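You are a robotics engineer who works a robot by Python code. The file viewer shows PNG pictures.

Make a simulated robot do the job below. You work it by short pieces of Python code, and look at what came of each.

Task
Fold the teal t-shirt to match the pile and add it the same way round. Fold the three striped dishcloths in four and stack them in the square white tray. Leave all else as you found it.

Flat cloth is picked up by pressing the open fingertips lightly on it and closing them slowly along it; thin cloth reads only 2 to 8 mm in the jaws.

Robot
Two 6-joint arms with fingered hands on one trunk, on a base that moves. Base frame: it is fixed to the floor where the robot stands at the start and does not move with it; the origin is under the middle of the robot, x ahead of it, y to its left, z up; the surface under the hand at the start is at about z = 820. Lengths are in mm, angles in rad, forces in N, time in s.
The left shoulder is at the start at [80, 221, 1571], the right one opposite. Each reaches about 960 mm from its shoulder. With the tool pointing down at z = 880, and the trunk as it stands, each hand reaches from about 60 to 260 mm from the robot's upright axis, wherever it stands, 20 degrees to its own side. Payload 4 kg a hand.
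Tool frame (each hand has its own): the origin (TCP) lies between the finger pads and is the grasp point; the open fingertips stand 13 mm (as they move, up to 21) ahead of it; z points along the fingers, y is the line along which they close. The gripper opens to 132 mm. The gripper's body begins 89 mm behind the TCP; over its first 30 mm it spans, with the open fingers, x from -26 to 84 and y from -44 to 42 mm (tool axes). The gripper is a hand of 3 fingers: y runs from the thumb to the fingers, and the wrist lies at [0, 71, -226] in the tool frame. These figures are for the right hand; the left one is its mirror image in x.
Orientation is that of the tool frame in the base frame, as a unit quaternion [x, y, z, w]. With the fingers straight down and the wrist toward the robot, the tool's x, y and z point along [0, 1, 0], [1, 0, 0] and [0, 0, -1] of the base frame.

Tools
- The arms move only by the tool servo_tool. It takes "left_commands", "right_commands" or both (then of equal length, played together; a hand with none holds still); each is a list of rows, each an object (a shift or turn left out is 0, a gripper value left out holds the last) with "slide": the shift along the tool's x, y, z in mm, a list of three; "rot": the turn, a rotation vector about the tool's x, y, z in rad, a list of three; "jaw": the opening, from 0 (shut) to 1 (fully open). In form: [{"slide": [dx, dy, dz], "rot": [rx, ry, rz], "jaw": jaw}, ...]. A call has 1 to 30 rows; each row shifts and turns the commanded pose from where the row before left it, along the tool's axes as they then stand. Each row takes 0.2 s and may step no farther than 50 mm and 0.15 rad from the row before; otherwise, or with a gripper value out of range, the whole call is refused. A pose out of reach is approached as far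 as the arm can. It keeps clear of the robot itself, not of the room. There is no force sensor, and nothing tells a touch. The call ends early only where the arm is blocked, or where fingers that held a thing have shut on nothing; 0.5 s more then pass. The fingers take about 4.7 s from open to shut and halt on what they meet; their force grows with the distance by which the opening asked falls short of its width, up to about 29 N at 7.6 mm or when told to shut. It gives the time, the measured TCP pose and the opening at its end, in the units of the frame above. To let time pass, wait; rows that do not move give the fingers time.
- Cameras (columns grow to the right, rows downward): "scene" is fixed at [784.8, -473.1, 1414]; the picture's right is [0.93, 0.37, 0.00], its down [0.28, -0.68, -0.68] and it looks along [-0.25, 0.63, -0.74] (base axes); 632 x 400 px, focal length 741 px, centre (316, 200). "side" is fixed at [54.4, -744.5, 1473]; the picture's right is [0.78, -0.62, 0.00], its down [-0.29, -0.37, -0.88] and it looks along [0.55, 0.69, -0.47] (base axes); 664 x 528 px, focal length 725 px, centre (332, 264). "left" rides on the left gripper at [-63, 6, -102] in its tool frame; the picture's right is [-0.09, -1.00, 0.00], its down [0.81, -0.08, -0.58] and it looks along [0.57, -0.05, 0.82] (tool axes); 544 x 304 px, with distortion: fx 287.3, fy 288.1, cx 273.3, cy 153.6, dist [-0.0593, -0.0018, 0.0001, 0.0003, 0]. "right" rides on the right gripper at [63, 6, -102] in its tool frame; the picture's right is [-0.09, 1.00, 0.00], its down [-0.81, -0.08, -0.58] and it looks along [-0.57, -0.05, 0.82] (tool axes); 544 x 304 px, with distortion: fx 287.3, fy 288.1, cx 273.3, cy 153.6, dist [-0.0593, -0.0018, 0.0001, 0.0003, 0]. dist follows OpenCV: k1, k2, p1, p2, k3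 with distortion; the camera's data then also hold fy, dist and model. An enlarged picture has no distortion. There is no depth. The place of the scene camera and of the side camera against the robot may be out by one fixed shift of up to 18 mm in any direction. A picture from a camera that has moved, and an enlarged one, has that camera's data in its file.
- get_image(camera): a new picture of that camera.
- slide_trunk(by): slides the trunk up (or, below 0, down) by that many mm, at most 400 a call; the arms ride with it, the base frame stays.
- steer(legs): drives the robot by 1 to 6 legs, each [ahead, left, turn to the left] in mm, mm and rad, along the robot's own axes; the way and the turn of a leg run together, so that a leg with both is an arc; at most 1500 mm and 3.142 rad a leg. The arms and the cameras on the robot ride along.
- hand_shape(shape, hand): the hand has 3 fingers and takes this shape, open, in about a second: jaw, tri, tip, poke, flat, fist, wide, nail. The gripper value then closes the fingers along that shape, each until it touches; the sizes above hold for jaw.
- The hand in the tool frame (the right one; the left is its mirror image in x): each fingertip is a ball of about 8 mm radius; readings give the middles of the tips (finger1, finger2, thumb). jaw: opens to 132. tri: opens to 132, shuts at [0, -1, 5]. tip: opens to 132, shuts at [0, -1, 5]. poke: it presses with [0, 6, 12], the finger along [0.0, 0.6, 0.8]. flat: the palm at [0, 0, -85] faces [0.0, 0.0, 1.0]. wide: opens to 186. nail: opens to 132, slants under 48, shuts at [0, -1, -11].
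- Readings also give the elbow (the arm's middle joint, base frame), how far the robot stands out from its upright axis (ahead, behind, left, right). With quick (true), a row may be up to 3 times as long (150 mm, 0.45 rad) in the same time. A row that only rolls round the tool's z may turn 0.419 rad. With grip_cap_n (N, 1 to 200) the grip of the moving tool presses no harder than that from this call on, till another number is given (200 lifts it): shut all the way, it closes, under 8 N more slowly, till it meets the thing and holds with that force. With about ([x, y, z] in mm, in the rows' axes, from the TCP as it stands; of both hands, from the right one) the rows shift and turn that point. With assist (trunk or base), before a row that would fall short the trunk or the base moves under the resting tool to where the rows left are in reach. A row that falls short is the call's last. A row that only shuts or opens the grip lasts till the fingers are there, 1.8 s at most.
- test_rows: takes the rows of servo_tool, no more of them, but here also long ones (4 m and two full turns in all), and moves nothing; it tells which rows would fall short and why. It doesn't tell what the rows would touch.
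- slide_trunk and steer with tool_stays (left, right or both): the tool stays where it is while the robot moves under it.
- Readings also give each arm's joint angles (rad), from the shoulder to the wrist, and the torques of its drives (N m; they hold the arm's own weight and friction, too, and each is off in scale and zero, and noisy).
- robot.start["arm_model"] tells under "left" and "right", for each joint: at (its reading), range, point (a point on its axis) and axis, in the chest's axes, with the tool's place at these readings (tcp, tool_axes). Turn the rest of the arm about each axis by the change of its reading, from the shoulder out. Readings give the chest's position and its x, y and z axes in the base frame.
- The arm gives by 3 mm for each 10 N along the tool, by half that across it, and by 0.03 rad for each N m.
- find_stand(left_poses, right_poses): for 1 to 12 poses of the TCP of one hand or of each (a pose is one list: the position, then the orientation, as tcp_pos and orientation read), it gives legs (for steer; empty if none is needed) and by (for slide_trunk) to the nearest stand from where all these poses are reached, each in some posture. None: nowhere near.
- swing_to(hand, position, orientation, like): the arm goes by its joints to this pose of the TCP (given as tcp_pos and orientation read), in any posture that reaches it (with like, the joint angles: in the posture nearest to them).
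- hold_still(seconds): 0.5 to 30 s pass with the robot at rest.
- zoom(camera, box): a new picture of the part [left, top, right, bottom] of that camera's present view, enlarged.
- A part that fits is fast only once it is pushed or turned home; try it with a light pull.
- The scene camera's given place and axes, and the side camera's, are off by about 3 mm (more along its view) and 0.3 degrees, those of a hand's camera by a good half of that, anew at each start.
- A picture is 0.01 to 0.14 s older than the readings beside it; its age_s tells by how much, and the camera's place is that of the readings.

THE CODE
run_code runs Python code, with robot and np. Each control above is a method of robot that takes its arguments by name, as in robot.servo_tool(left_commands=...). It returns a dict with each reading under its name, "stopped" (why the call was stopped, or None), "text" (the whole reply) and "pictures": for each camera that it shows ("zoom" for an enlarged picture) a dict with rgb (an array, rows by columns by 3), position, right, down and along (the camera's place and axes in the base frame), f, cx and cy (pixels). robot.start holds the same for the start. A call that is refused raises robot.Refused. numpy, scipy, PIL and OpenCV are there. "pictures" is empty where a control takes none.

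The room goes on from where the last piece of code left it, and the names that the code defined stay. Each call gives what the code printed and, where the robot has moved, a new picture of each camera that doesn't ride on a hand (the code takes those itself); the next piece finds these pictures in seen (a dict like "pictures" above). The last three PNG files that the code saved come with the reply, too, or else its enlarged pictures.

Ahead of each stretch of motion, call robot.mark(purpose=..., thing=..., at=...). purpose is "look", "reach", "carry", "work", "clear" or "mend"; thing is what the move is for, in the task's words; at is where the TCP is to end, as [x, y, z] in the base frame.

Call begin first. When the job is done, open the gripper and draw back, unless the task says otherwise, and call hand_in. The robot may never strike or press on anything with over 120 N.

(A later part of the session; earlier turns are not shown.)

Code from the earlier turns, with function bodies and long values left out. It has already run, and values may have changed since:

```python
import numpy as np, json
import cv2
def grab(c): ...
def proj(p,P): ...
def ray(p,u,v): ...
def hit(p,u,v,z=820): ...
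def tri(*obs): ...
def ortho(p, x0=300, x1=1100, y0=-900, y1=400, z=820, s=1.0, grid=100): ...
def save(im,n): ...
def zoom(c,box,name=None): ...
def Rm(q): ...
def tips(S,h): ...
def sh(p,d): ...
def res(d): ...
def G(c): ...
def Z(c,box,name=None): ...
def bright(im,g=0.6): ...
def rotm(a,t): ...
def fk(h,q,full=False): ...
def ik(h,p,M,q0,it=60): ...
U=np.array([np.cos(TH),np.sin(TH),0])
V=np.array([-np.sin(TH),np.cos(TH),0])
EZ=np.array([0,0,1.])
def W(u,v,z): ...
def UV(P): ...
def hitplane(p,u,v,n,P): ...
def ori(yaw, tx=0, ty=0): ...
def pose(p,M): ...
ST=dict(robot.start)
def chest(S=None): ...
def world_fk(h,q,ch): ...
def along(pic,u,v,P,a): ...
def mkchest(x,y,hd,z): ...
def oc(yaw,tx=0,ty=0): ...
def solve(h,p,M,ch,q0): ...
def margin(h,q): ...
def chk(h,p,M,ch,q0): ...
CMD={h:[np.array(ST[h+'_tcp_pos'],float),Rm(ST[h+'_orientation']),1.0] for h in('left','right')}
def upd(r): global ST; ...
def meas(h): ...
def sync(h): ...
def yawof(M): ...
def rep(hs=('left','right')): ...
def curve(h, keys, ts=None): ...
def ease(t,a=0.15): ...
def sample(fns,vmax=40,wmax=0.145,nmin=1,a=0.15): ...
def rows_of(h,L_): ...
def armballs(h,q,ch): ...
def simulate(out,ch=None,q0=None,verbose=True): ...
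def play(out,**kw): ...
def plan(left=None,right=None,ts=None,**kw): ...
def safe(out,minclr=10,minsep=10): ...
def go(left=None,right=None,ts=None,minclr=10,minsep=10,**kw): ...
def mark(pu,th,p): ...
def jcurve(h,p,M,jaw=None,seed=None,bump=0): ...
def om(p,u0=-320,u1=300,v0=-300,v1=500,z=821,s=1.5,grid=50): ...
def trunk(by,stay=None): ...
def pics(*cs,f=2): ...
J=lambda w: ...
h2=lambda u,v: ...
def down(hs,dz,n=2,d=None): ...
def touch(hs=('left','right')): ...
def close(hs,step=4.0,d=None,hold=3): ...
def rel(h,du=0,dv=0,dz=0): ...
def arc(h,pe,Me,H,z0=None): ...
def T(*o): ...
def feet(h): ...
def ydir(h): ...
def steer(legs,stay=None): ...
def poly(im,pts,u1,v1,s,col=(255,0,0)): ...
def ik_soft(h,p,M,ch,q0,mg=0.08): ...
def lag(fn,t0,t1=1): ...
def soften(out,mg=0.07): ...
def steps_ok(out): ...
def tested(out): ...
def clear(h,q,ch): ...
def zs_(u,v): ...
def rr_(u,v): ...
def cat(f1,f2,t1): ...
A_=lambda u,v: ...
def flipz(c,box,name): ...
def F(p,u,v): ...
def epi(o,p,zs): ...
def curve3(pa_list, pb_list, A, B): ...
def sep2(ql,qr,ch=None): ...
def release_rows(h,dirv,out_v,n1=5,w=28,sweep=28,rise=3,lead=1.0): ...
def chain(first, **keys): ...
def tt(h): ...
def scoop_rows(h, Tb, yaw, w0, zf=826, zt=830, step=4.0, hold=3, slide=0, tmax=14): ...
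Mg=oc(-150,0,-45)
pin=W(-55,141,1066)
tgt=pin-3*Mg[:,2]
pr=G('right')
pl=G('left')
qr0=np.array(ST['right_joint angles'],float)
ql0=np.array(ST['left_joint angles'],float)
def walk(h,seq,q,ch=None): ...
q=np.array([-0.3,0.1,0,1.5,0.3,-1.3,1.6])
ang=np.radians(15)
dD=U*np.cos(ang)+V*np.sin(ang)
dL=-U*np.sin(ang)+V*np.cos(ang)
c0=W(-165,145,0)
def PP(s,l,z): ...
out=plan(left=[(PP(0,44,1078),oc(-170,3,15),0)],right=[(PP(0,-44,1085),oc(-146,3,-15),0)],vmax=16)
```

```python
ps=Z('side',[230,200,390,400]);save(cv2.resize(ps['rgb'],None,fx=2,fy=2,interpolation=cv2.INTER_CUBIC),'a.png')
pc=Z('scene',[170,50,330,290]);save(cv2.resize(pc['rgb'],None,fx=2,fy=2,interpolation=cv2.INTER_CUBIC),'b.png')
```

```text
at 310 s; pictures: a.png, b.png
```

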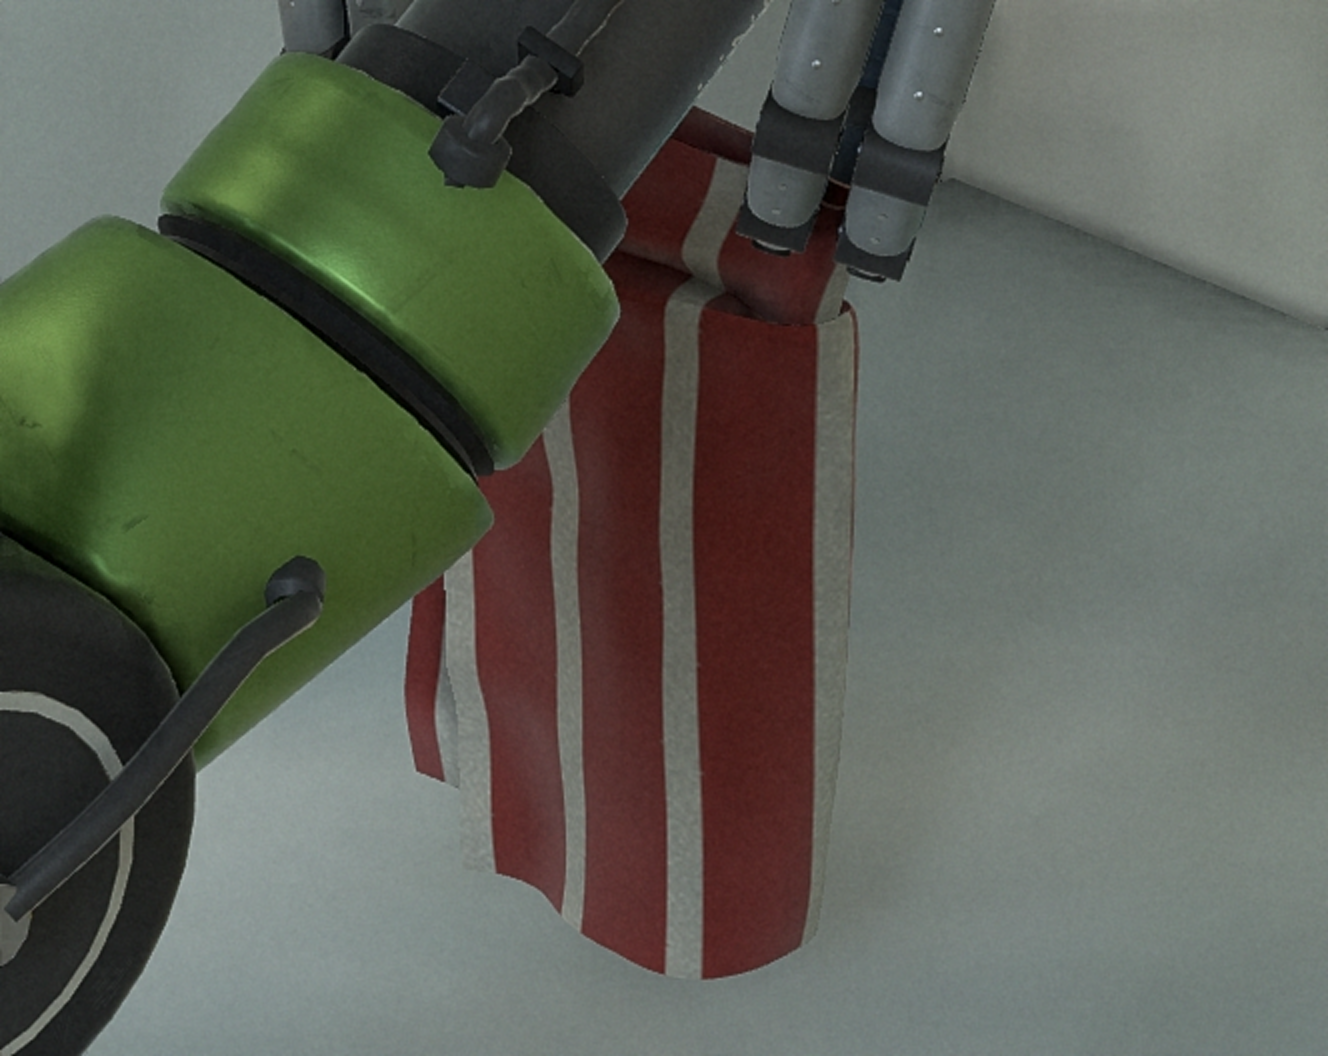

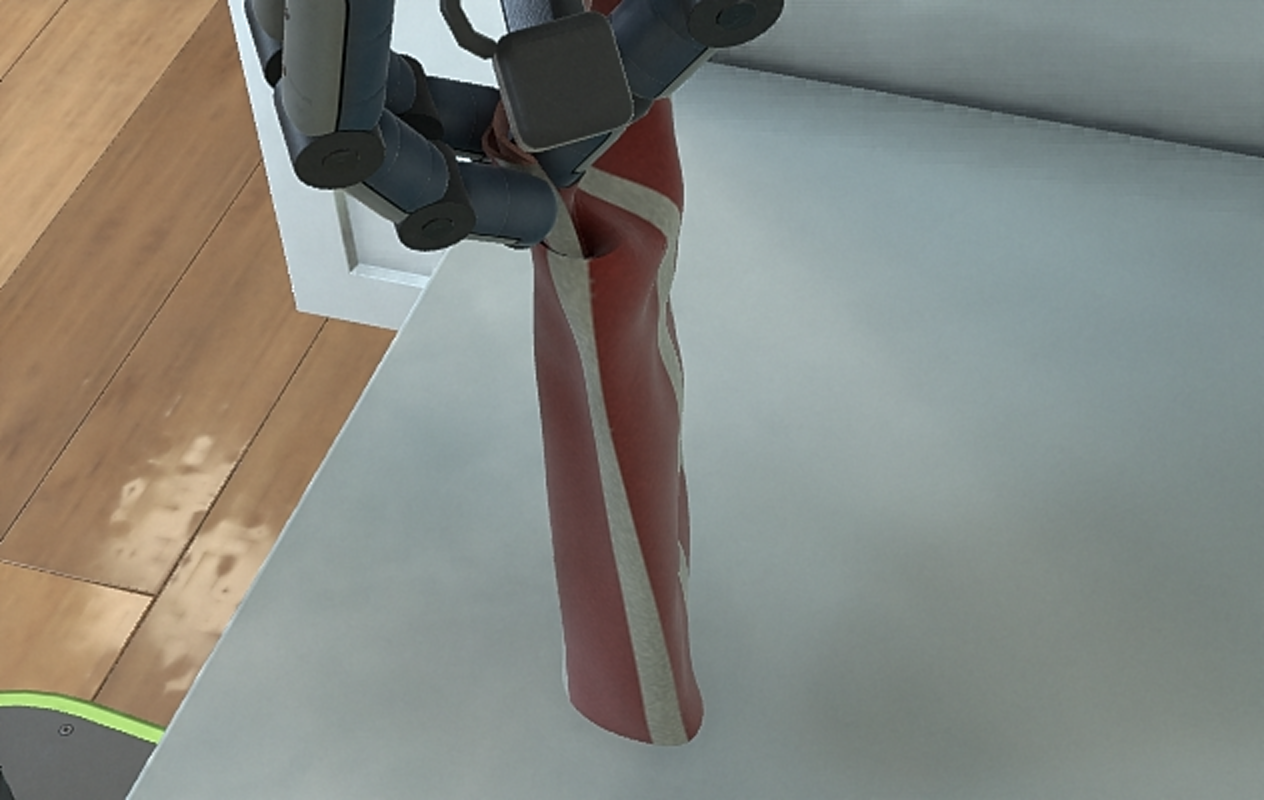

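```python
print(T((ps,*h2(803,945)),(pc,*h2(652,742))),T((ps,*h2(700,978)),(pc,*h2(570,698))))
kL=[(PP(-8,44,1048),oc(-170,0,15),0),(PP(55,44,998),oc(-170,-4,15),0),(PP(172,44,905),oc(-168,-6,15),0)]
kR=[(PP(-8,-45,1048),oc(-147,0,-15),0),(PP(55,-45,998),oc(-151,-4,-15),0),(PP(172,-45,905),oc(-158,-6,-15),0)]
mark('work','red striped dishcloth',kR[-1][0])
out=plan(left=kL,right=kR,vmax=22)
if safe(out): play(out)
rep()
a,b=pics('left','right')
```

```text
(array([-146. ,  119.9,  860.2]), [0.7, 0.7]) (array([-174.2,  130. ,  858.9]), [1.0, 1.0])
rows 17 [ikerr,jmargin,clear,dq] {'left': [0, 0.3, (26, 'elbow/left'), 0.07], 'right': [0, 0.14, (142, 'cam/top'), 0.09]} sep 44 {'left': [-0.29, 0.15, 0.0, 1.48, -0.19, -1.02, -2.37], 'right': [-0.24, 0.39, 0.0, 1.15, 0.41, -1.03, 2.86]}
left uvz [-10.2 231.6 904.1] err [ 0.1 -0.4 -0.9] ang 0.004 w 11.2 tipz [898.4 904.5 901.7] q [-0.291, 0.136, 0.0, 1.503, -0.199, -1.026, -2.36] clr (29, 'elbow/left')
right uvz [ 13.7 146.5 905.7] err [0.8 0.6 0.7] ang 0.002 w 9.0 tipz [901.3 906.4 906.3] q [-0.241, 0.375, 0.0, 1.178, 0.401, -1.04, 2.871] clr (145, 'cam/top')
t 314.2 chest [123.5, -29.9, 1510.4]
at 315 s; pictures: scene, side, a.png, b.png
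```

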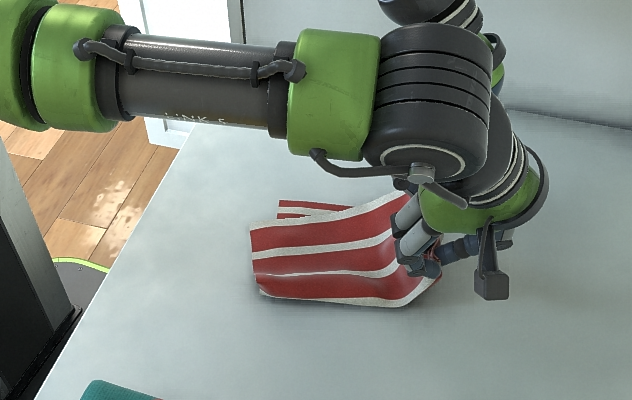

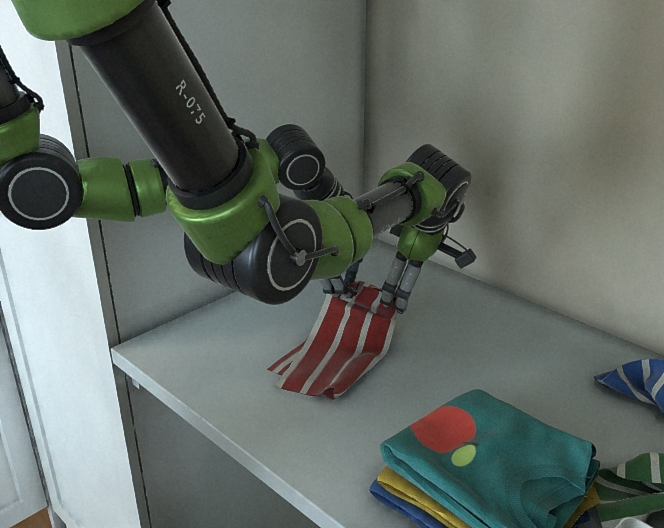

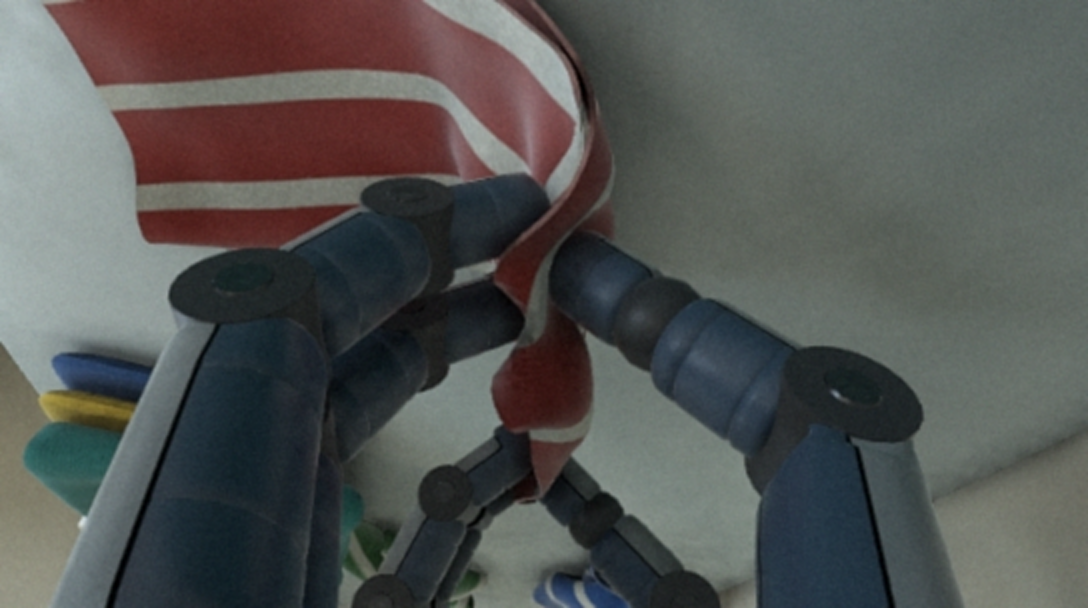

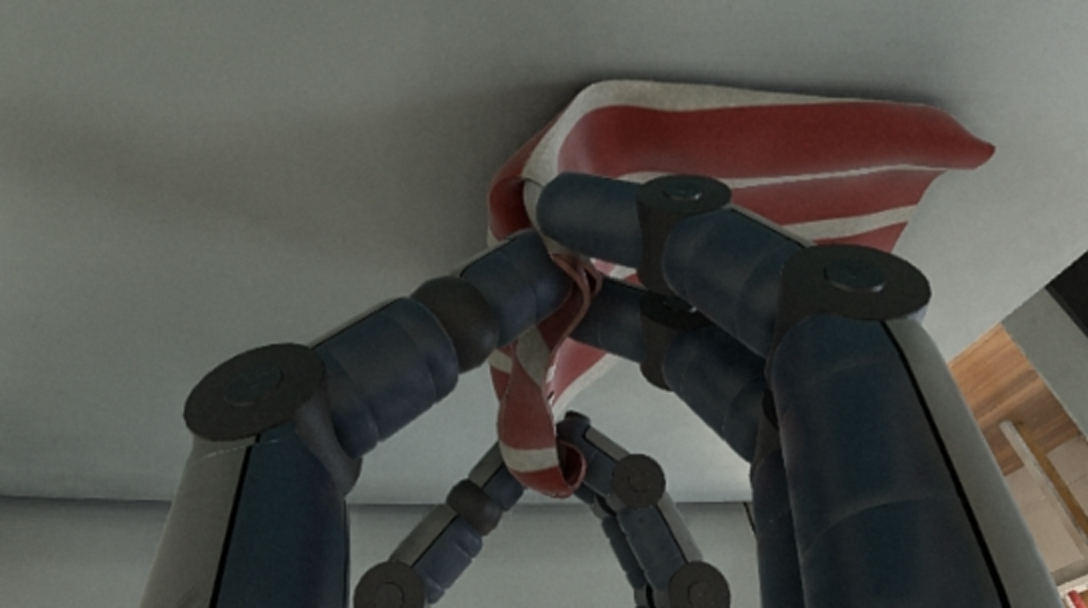

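```python
ps=Z('side',[250,270,410,410]);save(cv2.resize(ps['rgb'],None,fx=2,fy=2,interpolation=cv2.INTER_CUBIC),'a.png')
pc=Z('scene',[230,170,470,320]);save(cv2.resize(pc['rgb'],None,fx=2,fy=2,interpolation=cv2.INTER_CUBIC),'b.png')
im=om(G('scene'),-200,60,60,300,z=825,s=3,grid=20);save(im,'c.png')
```

```text
at 315 s; pictures: a.png, b.png, c.png
```

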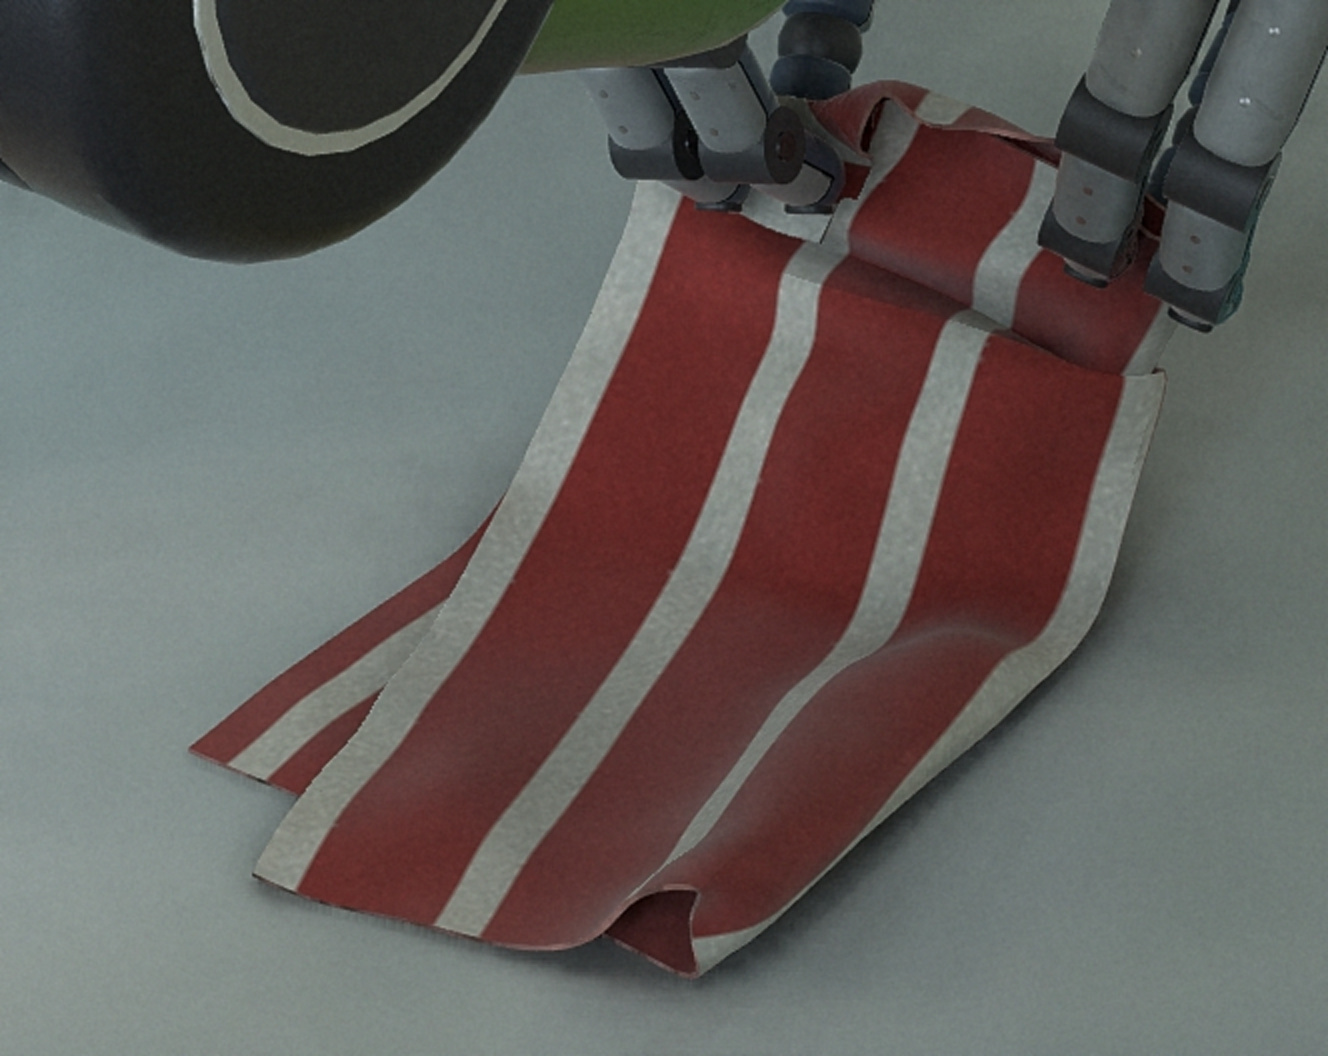

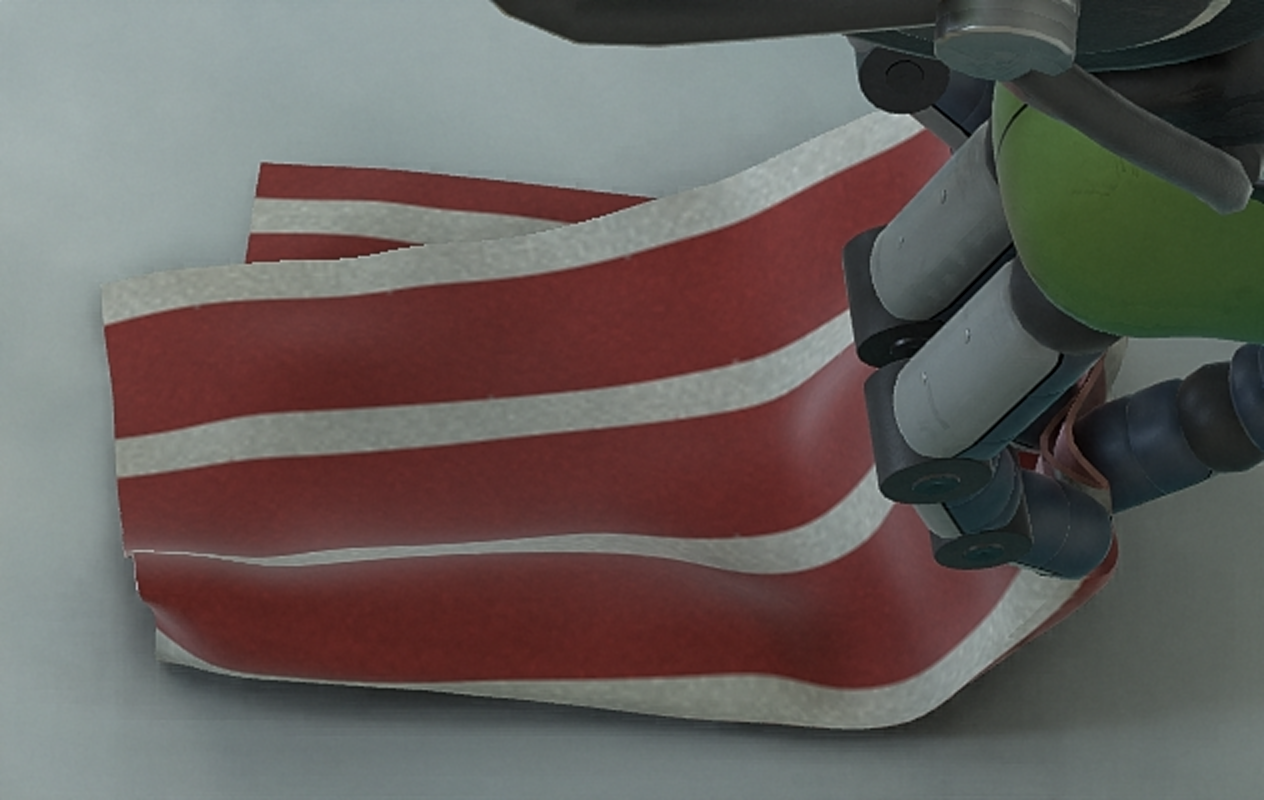

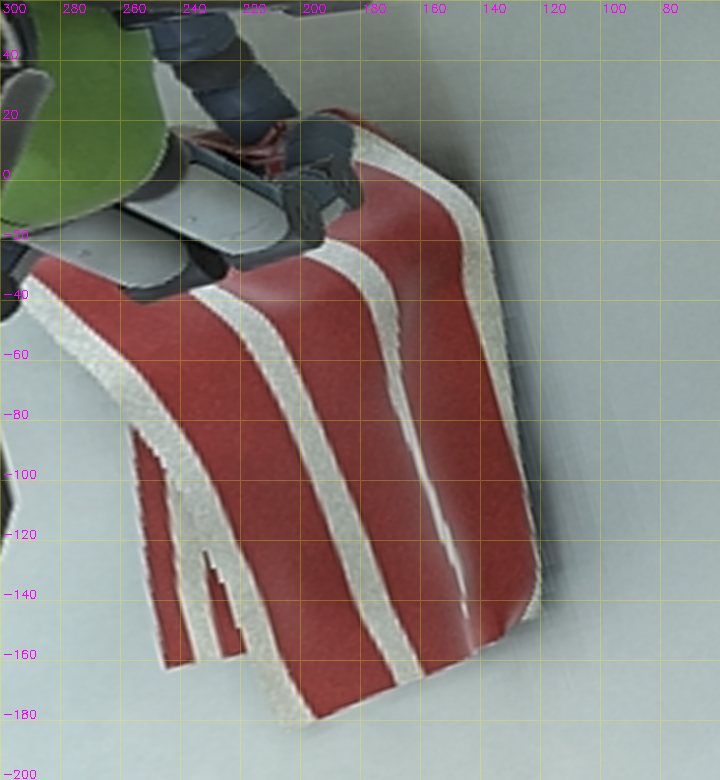

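```python
kL=[(W(-58,218,902),oc(-170,6,15),0),(W(-103,202,878),oc(-172,19,15),0),(W(-127,195,852),oc(-173,28,15),0)]
kR=[(W(-35,134,902),oc(-160,6,-15),0),(W(-78,122,884),oc(-164,19,-15),0),(W(-100,118,864),oc(-168,28,-15),0)]
mark('work','red striped dishcloth',kL[-1][0])
out=plan(left=kL,right=kR,vmax=20)
if safe(out,minclr=8): play(out)
rep();print(feet('left'))
a,b=pics('left','right')
pc=Z('scene',[200,150,440,320]);save(cv2.resize(pc['rgb'],None,fx=2,fy=2,interpolation=cv2.INTER_CUBIC),'c.png')
```

```text
rows 9 [ikerr,jmargin,clear,dq] {'left': [0, 0.65, (34, 'elbow/left'), 0.2], 'right': [0, 0.15, (89, 'cam/top'), 0.21]} sep 38 {'left': [-0.79, -0.21, 0.0, 1.52, -1.32, -0.78, -1.31], 'right': [-0.17, -0.24, 0.0, 1.58, 1.17, -0.38, 2.11]}
left uvz [-126.8  194.2  852.3] err [ 0.3 -0.8  0.3] ang 0.004 w 11.1 tipz [842.8 847.5 854.7] q [-0.791, -0.218, 0.0, 1.529, -1.323, -0.782, -1.306] clr (78, 'cam/top')
right uvz [-99.1 118.2 864.5] err [0.8 0.3 0.5] ang 0.005 w 8.5 tipz [857.  860.9 867.1] q [-0.169, -0.241, 0.0, 1.587, 1.173, -0.386, 2.105] clr (91, 'cam/top')
t 317.0 chest [121.4, -30.2, 1510.4]
[[-132.0, 204.7, 842.8], [-133.1, 181.1, 847.5], [-119.0, 195.3, 854.7]]
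at 317 s; pictures: scene, side, a.png, b.png, c.png
```

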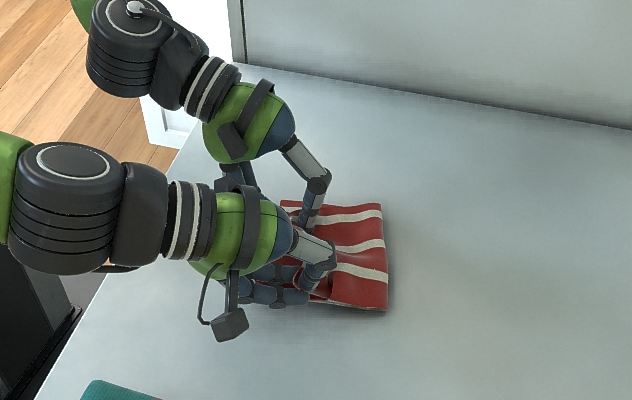

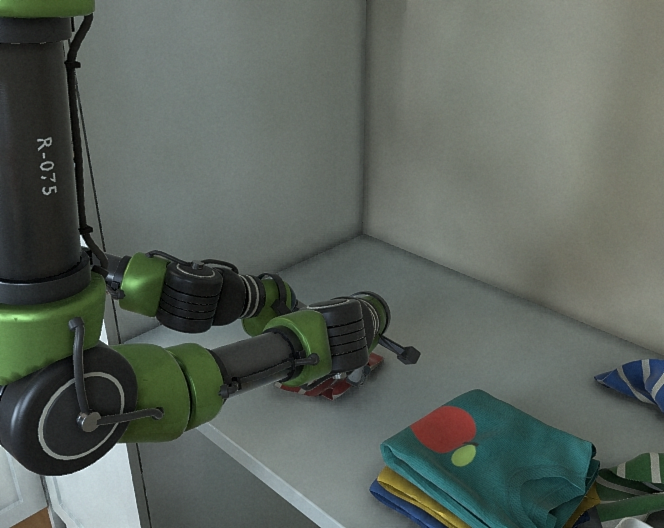

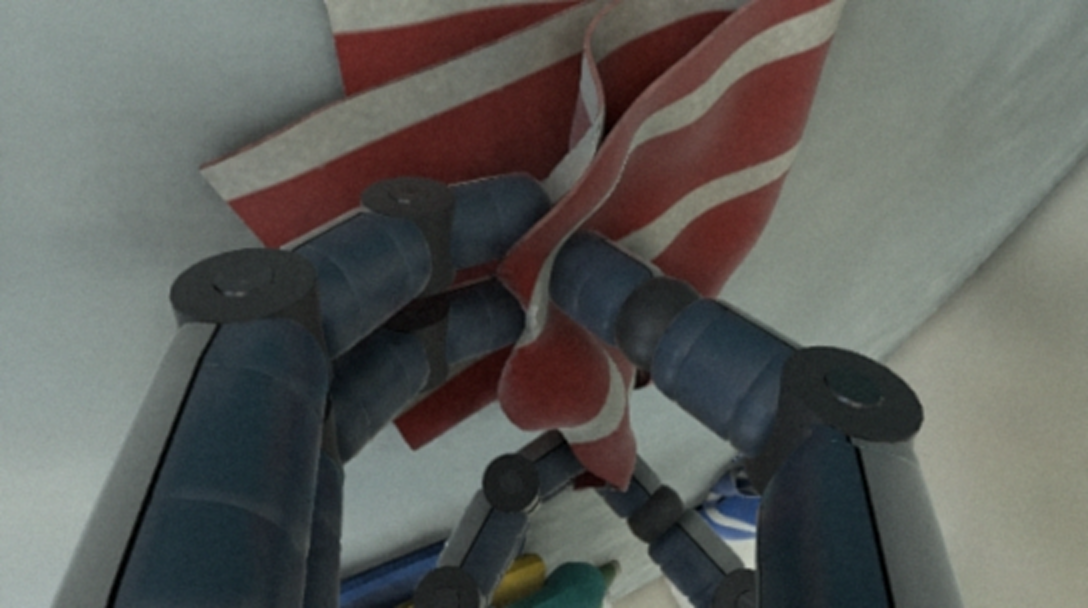

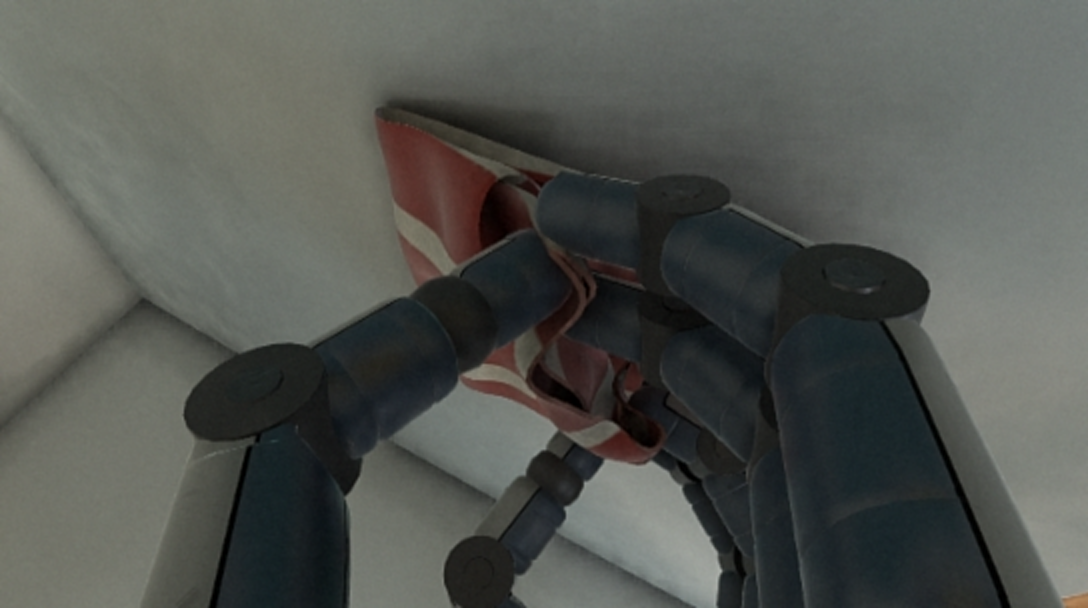

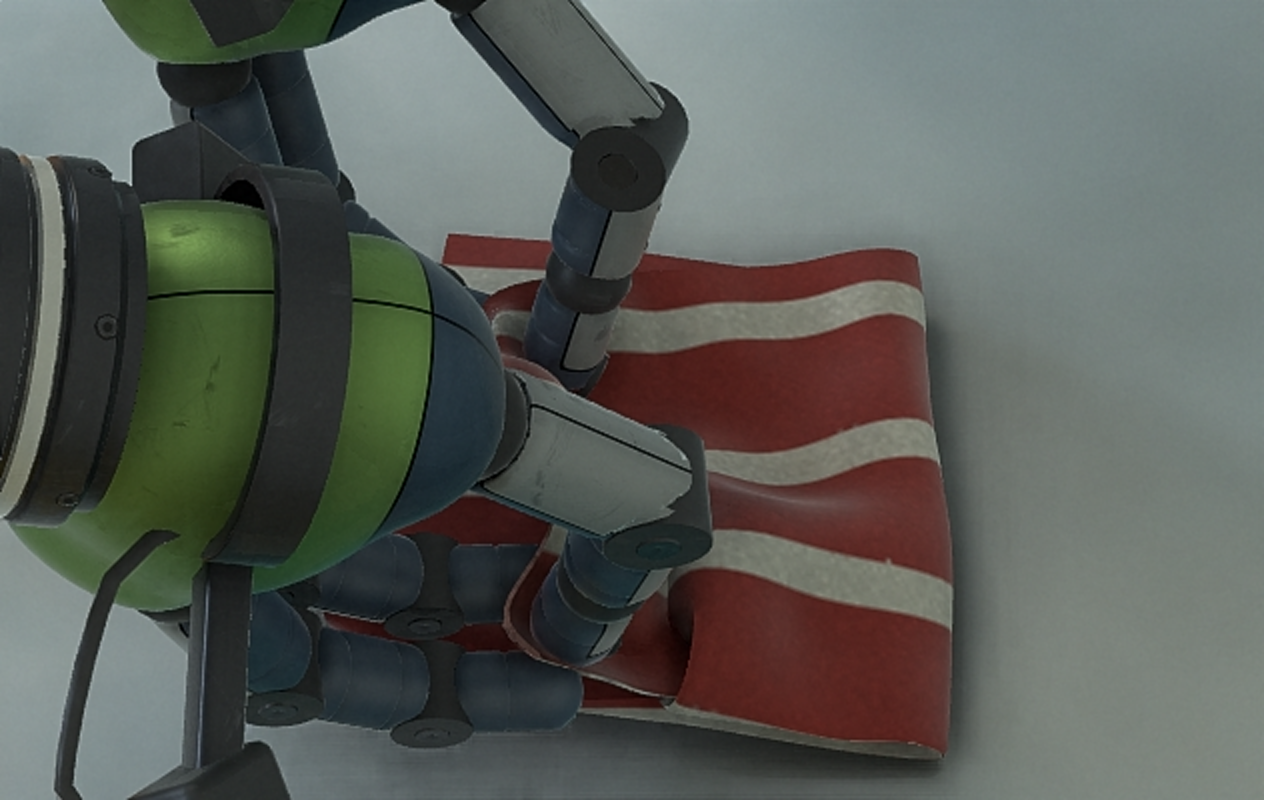

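```python
ML=CMD['left'][1];MR=CMD['right'][1]
L=[(W(-127,195,845),ML,0),(W(-127,195,839),ML,0),(W(-127,196,838.5),ML,0)]+[(W(-127+i*0.5,196+i*6,838.5),ML,0) for i in range(1,6)]
Rr=[(W(-100,118,864),MR,0)]*3+[(W(-100,118+i*3.6,864-i*1.2),MR,0) for i in range(1,6)]
mark('work','red striped dishcloth',L[-1][0])
out={'left':L,'right':Rr}
if safe(out,minclr=8): play(out)
rep();print(feet('left'))
a,b=pics('left','right')
pc=Z('scene',[200,150,440,320]);save(cv2.resize(pc['rgb'],None,fx=2,fy=2,interpolation=cv2.INTER_CUBIC),'c.png')
```

```text
rows 8 [ikerr,jmargin,clear,dq] {'left': [0, 0.9, (63, 'cam/top'), 0.04], 'right': [0, 0.87, (83, 'cam/top'), 0.01]} sep 40 {'left': [-0.7, -0.25, 0.0, 1.51, -1.38, -0.69, -1.27], 'right': [-0.23, -0.22, 0.0, 1.55, 1.16, -0.32, 2.14]}
left uvz [-124.5  224.5  839. ] err [ 0.2 -1.4  0.5] ang 0.004 w 11.1 tipz [829.5 834.2 841.4] q [-0.709, -0.258, 0.0, 1.522, -1.379, -0.695, -1.26] clr (65, 'cam/top')
right uvz [-99.5 136.9 858.4] err [0.4 1.  0.4] ang 0.005 w 8.5 tipz [850.9 854.7 861. ] q [-0.236, -0.23, 0.0, 1.559, 1.162, -0.319, 2.131] clr (85, 'cam/top')
t 319.4 chest [121.0, -30.0, 1510.4]
[[-129.7, 235.1, 829.5], [-130.8, 211.4, 834.2], [-116.6, 225.6, 841.4]]
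at 320 s; pictures: scene, side, a.png, b.png, c.png
```

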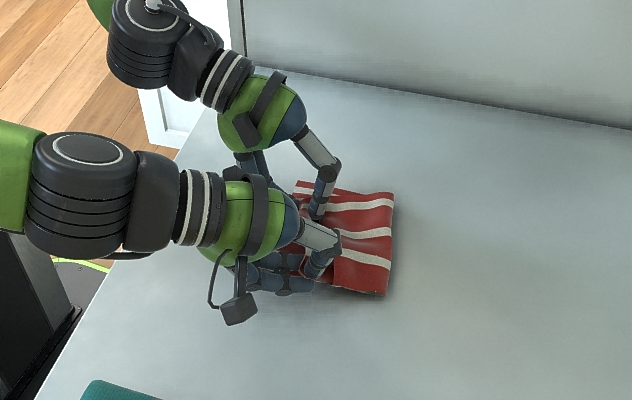

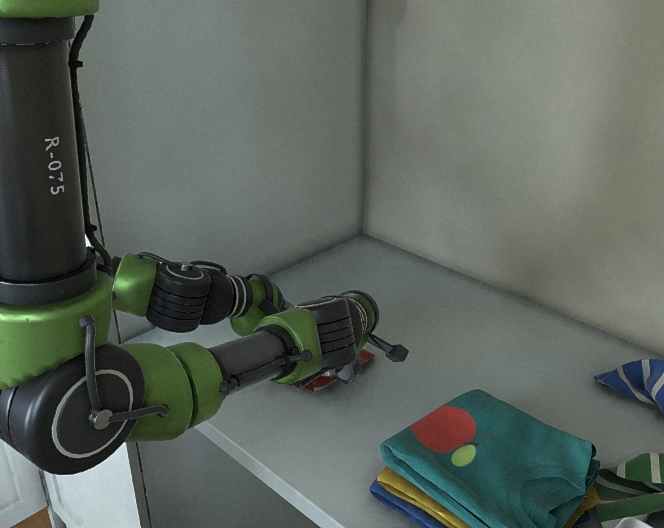

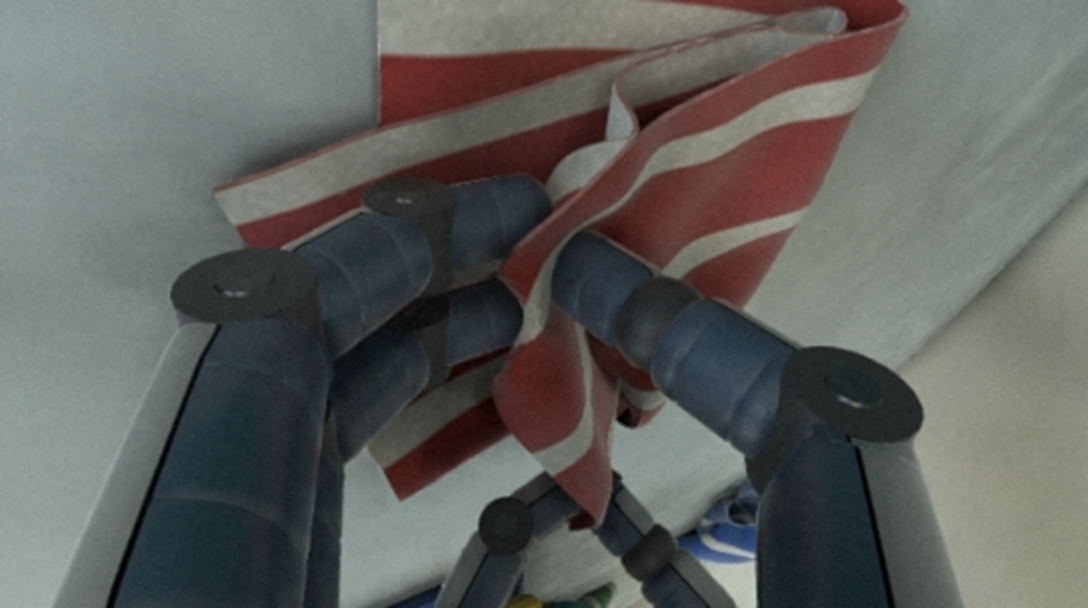

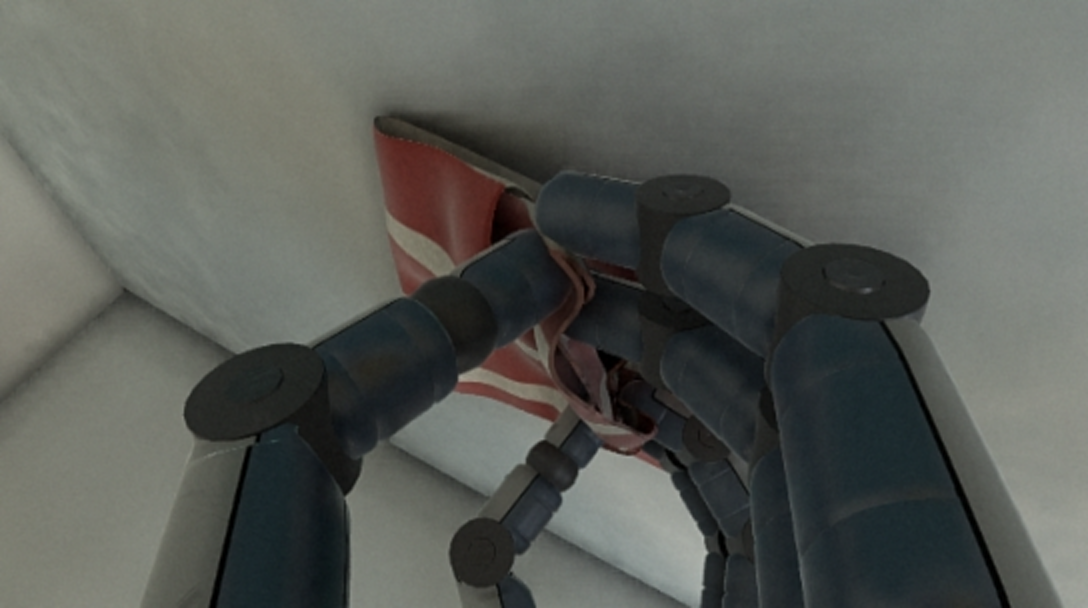

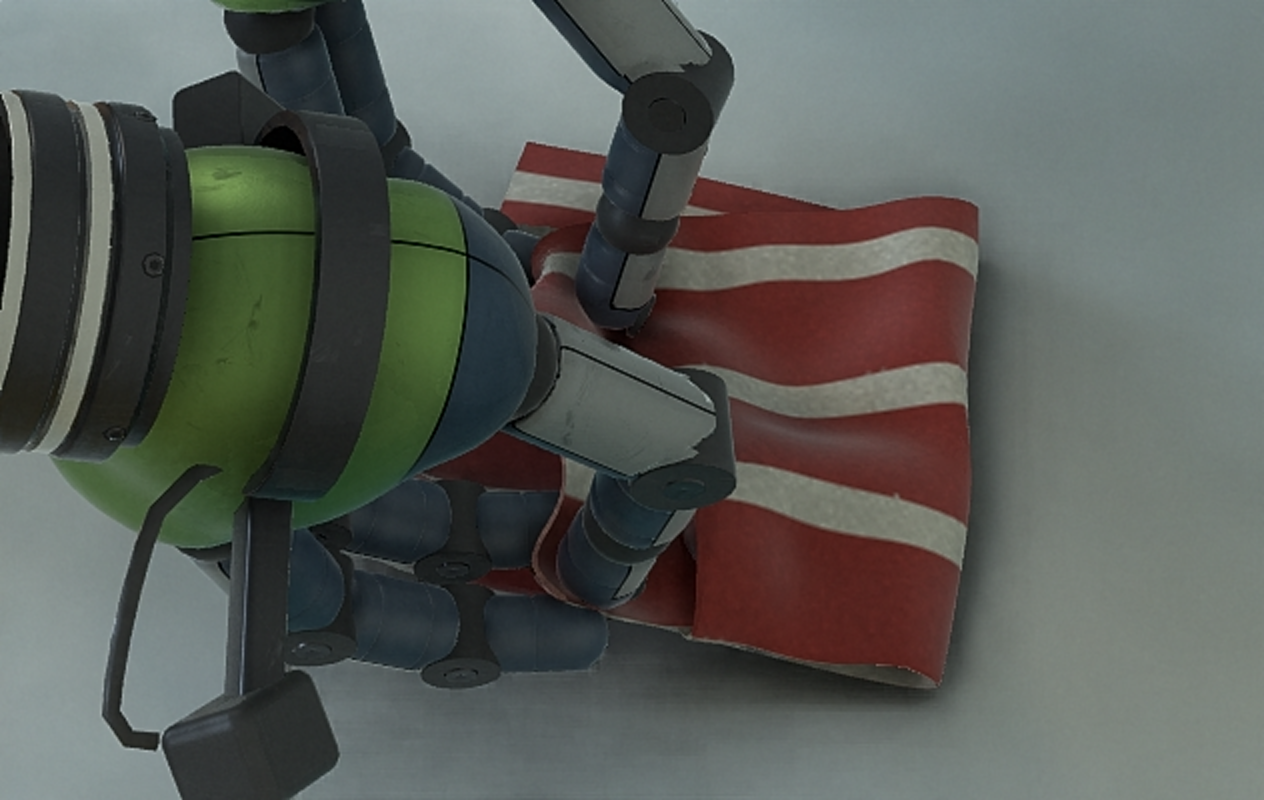

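```python
pl,pr=a,b
print('white corner',UV(hit(pl,*h2(215,188),824)),'red end',UV(hit(pl,*h2(378,120),823)),UV(hit(pl,*h2(378,0),823)))
print('C1',UV(hit(pc,*h2(527,143),823)))
print('fold end',[UV(hit(pl,*h2(400,500),z)).tolist() for z in(823,828,835)])
print('spine corner',T((pc,*h2(938,685)),(pr,*h2(376,118))))
print('spine left',T((pc,*h2(977,208)),(pl,*h2(905,10))))
ps=Z('side',[280,340,400,410]);save(cv2.resize(ps['rgb'],None,fx=2,fy=2,interpolation=cv2.INTER_CUBIC),'a.png')
pz=flipz('right',[170,40,370,160],'b.png')
```

```text
white corner [-181.5  245.6  824. ] red end [-155.3  254.4  823. ] [-155.3  273.6  823. ]
C1 [-151.6  280.1  823. ]
fold end [[-149.7, 102.1, 823.0], [-151.4, 114.1, 828.0], [-153.8, 131.0, 835.0]]
spine corner (array([-26. , 152.5, 821.9]), [0.5, 0.5])
spine left (array([-43. , 278.9, 831.4]), [0.2, 0.2])
at 324 s; pictures: a.png, b.png
```

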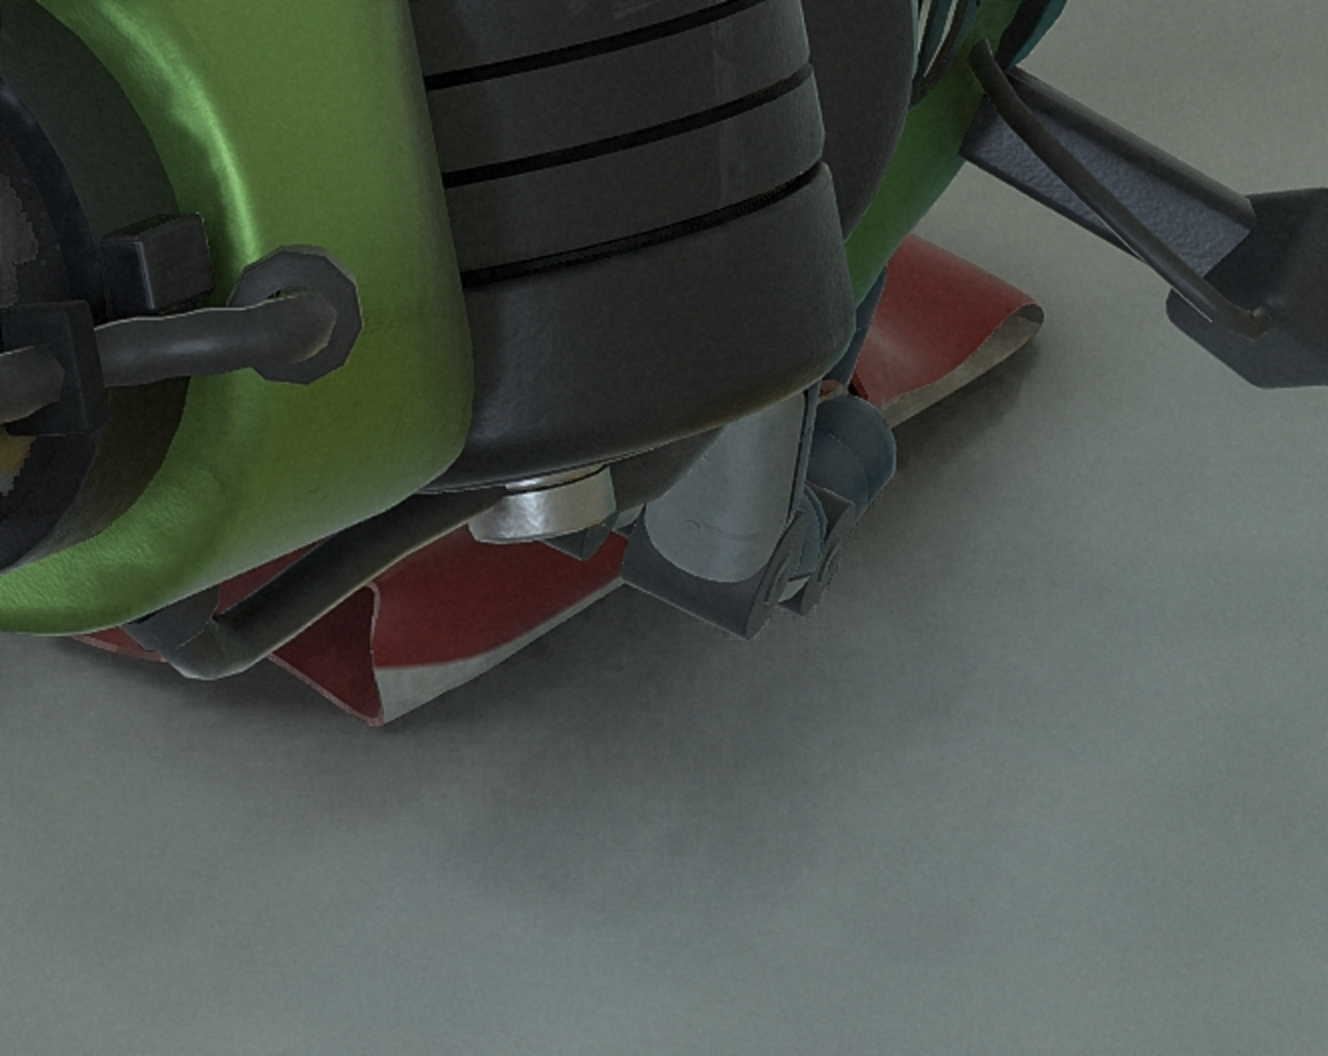

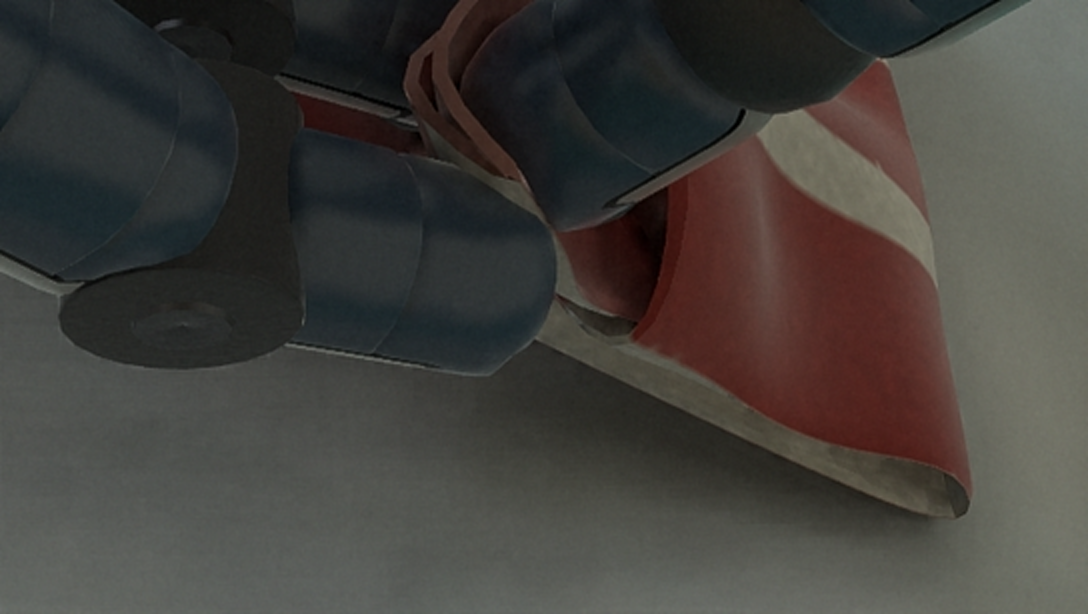

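```python
mark('mend','red striped dishcloth',W(-165,237,875))
kL=[(W(-105,232,880),oc(-172,18,15),0),(W(-40,245,895),oc(-172,4,14),0),(W(15,250,870),oc(-172,-4,12),J(20)),(W(25,252,885),oc(-174,-2,10),J(40))]
kR=[(W(-82,146,888),oc(-164,18,-15),0),(W(-22,160,897),oc(-158,4,-15),0),(W(30,164,872),oc(-155,-4,-15),J(20)),(W(40,160,888),oc(-152,-2,-18),J(40))]
out=plan(left=kL,right=kR,ts=[.18,.38,.65,1],vmax=24,nmin=14)
ok=safe(out,minclr=8)
if ok: play(out)
out=plan(left=[(W(-60,250,905),oc(-186,0,5),J(42)),(W(-160,235,872),oc(-200,0,0),J(42))],right=[(W(25,100,950),oc(-142,0,-30),J(40)),(W(-5,25,1010),oc(-130,3,-48),J(36))],vmax=35)
if ok and safe(out,minclr=8): play(out)
rep()
pl=G('left');save(cv2.resize(pl['rgb'],None,fx=2,fy=2,interpolation=cv2.INTER_CUBIC),'a.png')
im=om(pl,-220,-60,160,320,z=823,s=4,grid=10);save(im,'b.png')
```

```text
rows 19 [ikerr,jmargin,clear,dq] {'left': [0, 0.48, (8, 'elbow/left'), 0.19], 'right': [0, 0.2, (86, 'cam/top'), 0.18]} sep 43 {'left': [-0.25, 0.22, 0.0, 1.33, -0.21, -0.9, -2.52], 'right': [-0.22, 0.5, 0.0, 0.9, 0.6, -0.92, 2.62]}
rows 7 [ikerr,jmargin,clear,dq] {'left': [0, 0.27, (18, 'elbow/left'), 0.13], 'right': [0, 0.32, (129, 'cam/top'), 0.14]} sep 62 {'left': [-0.55, -0.19, 0.0, 1.76, -0.26, -0.92, -2.73], 'right': [0.14, 0.78, 0.0, 0.57, 1.02, -1.69, 2.25]}
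left uvz [-160.1  234.5  872.3] err [-0.1 -0.5  0.3] ang 0.004 w 40.9 tipz [866.1 867.2 868.4] q [-0.559, -0.195, 0.0, 1.77, -0.269, -0.92, -2.717] clr (77, 'fore/left')
right uvz [  -3.8   25.  1010.7] err [1.2 0.2 0.7] ang 0.009 w 36.3 tipz [ 997.3 1014.1 1008.8] q [0.136, 0.747, 0.0, 0.637, 1.026, -1.702, 2.278] clr (174, 'wrist/back')
t 330.7 chest [123.4, -30.5, 1510.4]
at 331 s; pictures: scene, side, a.png, b.png
```

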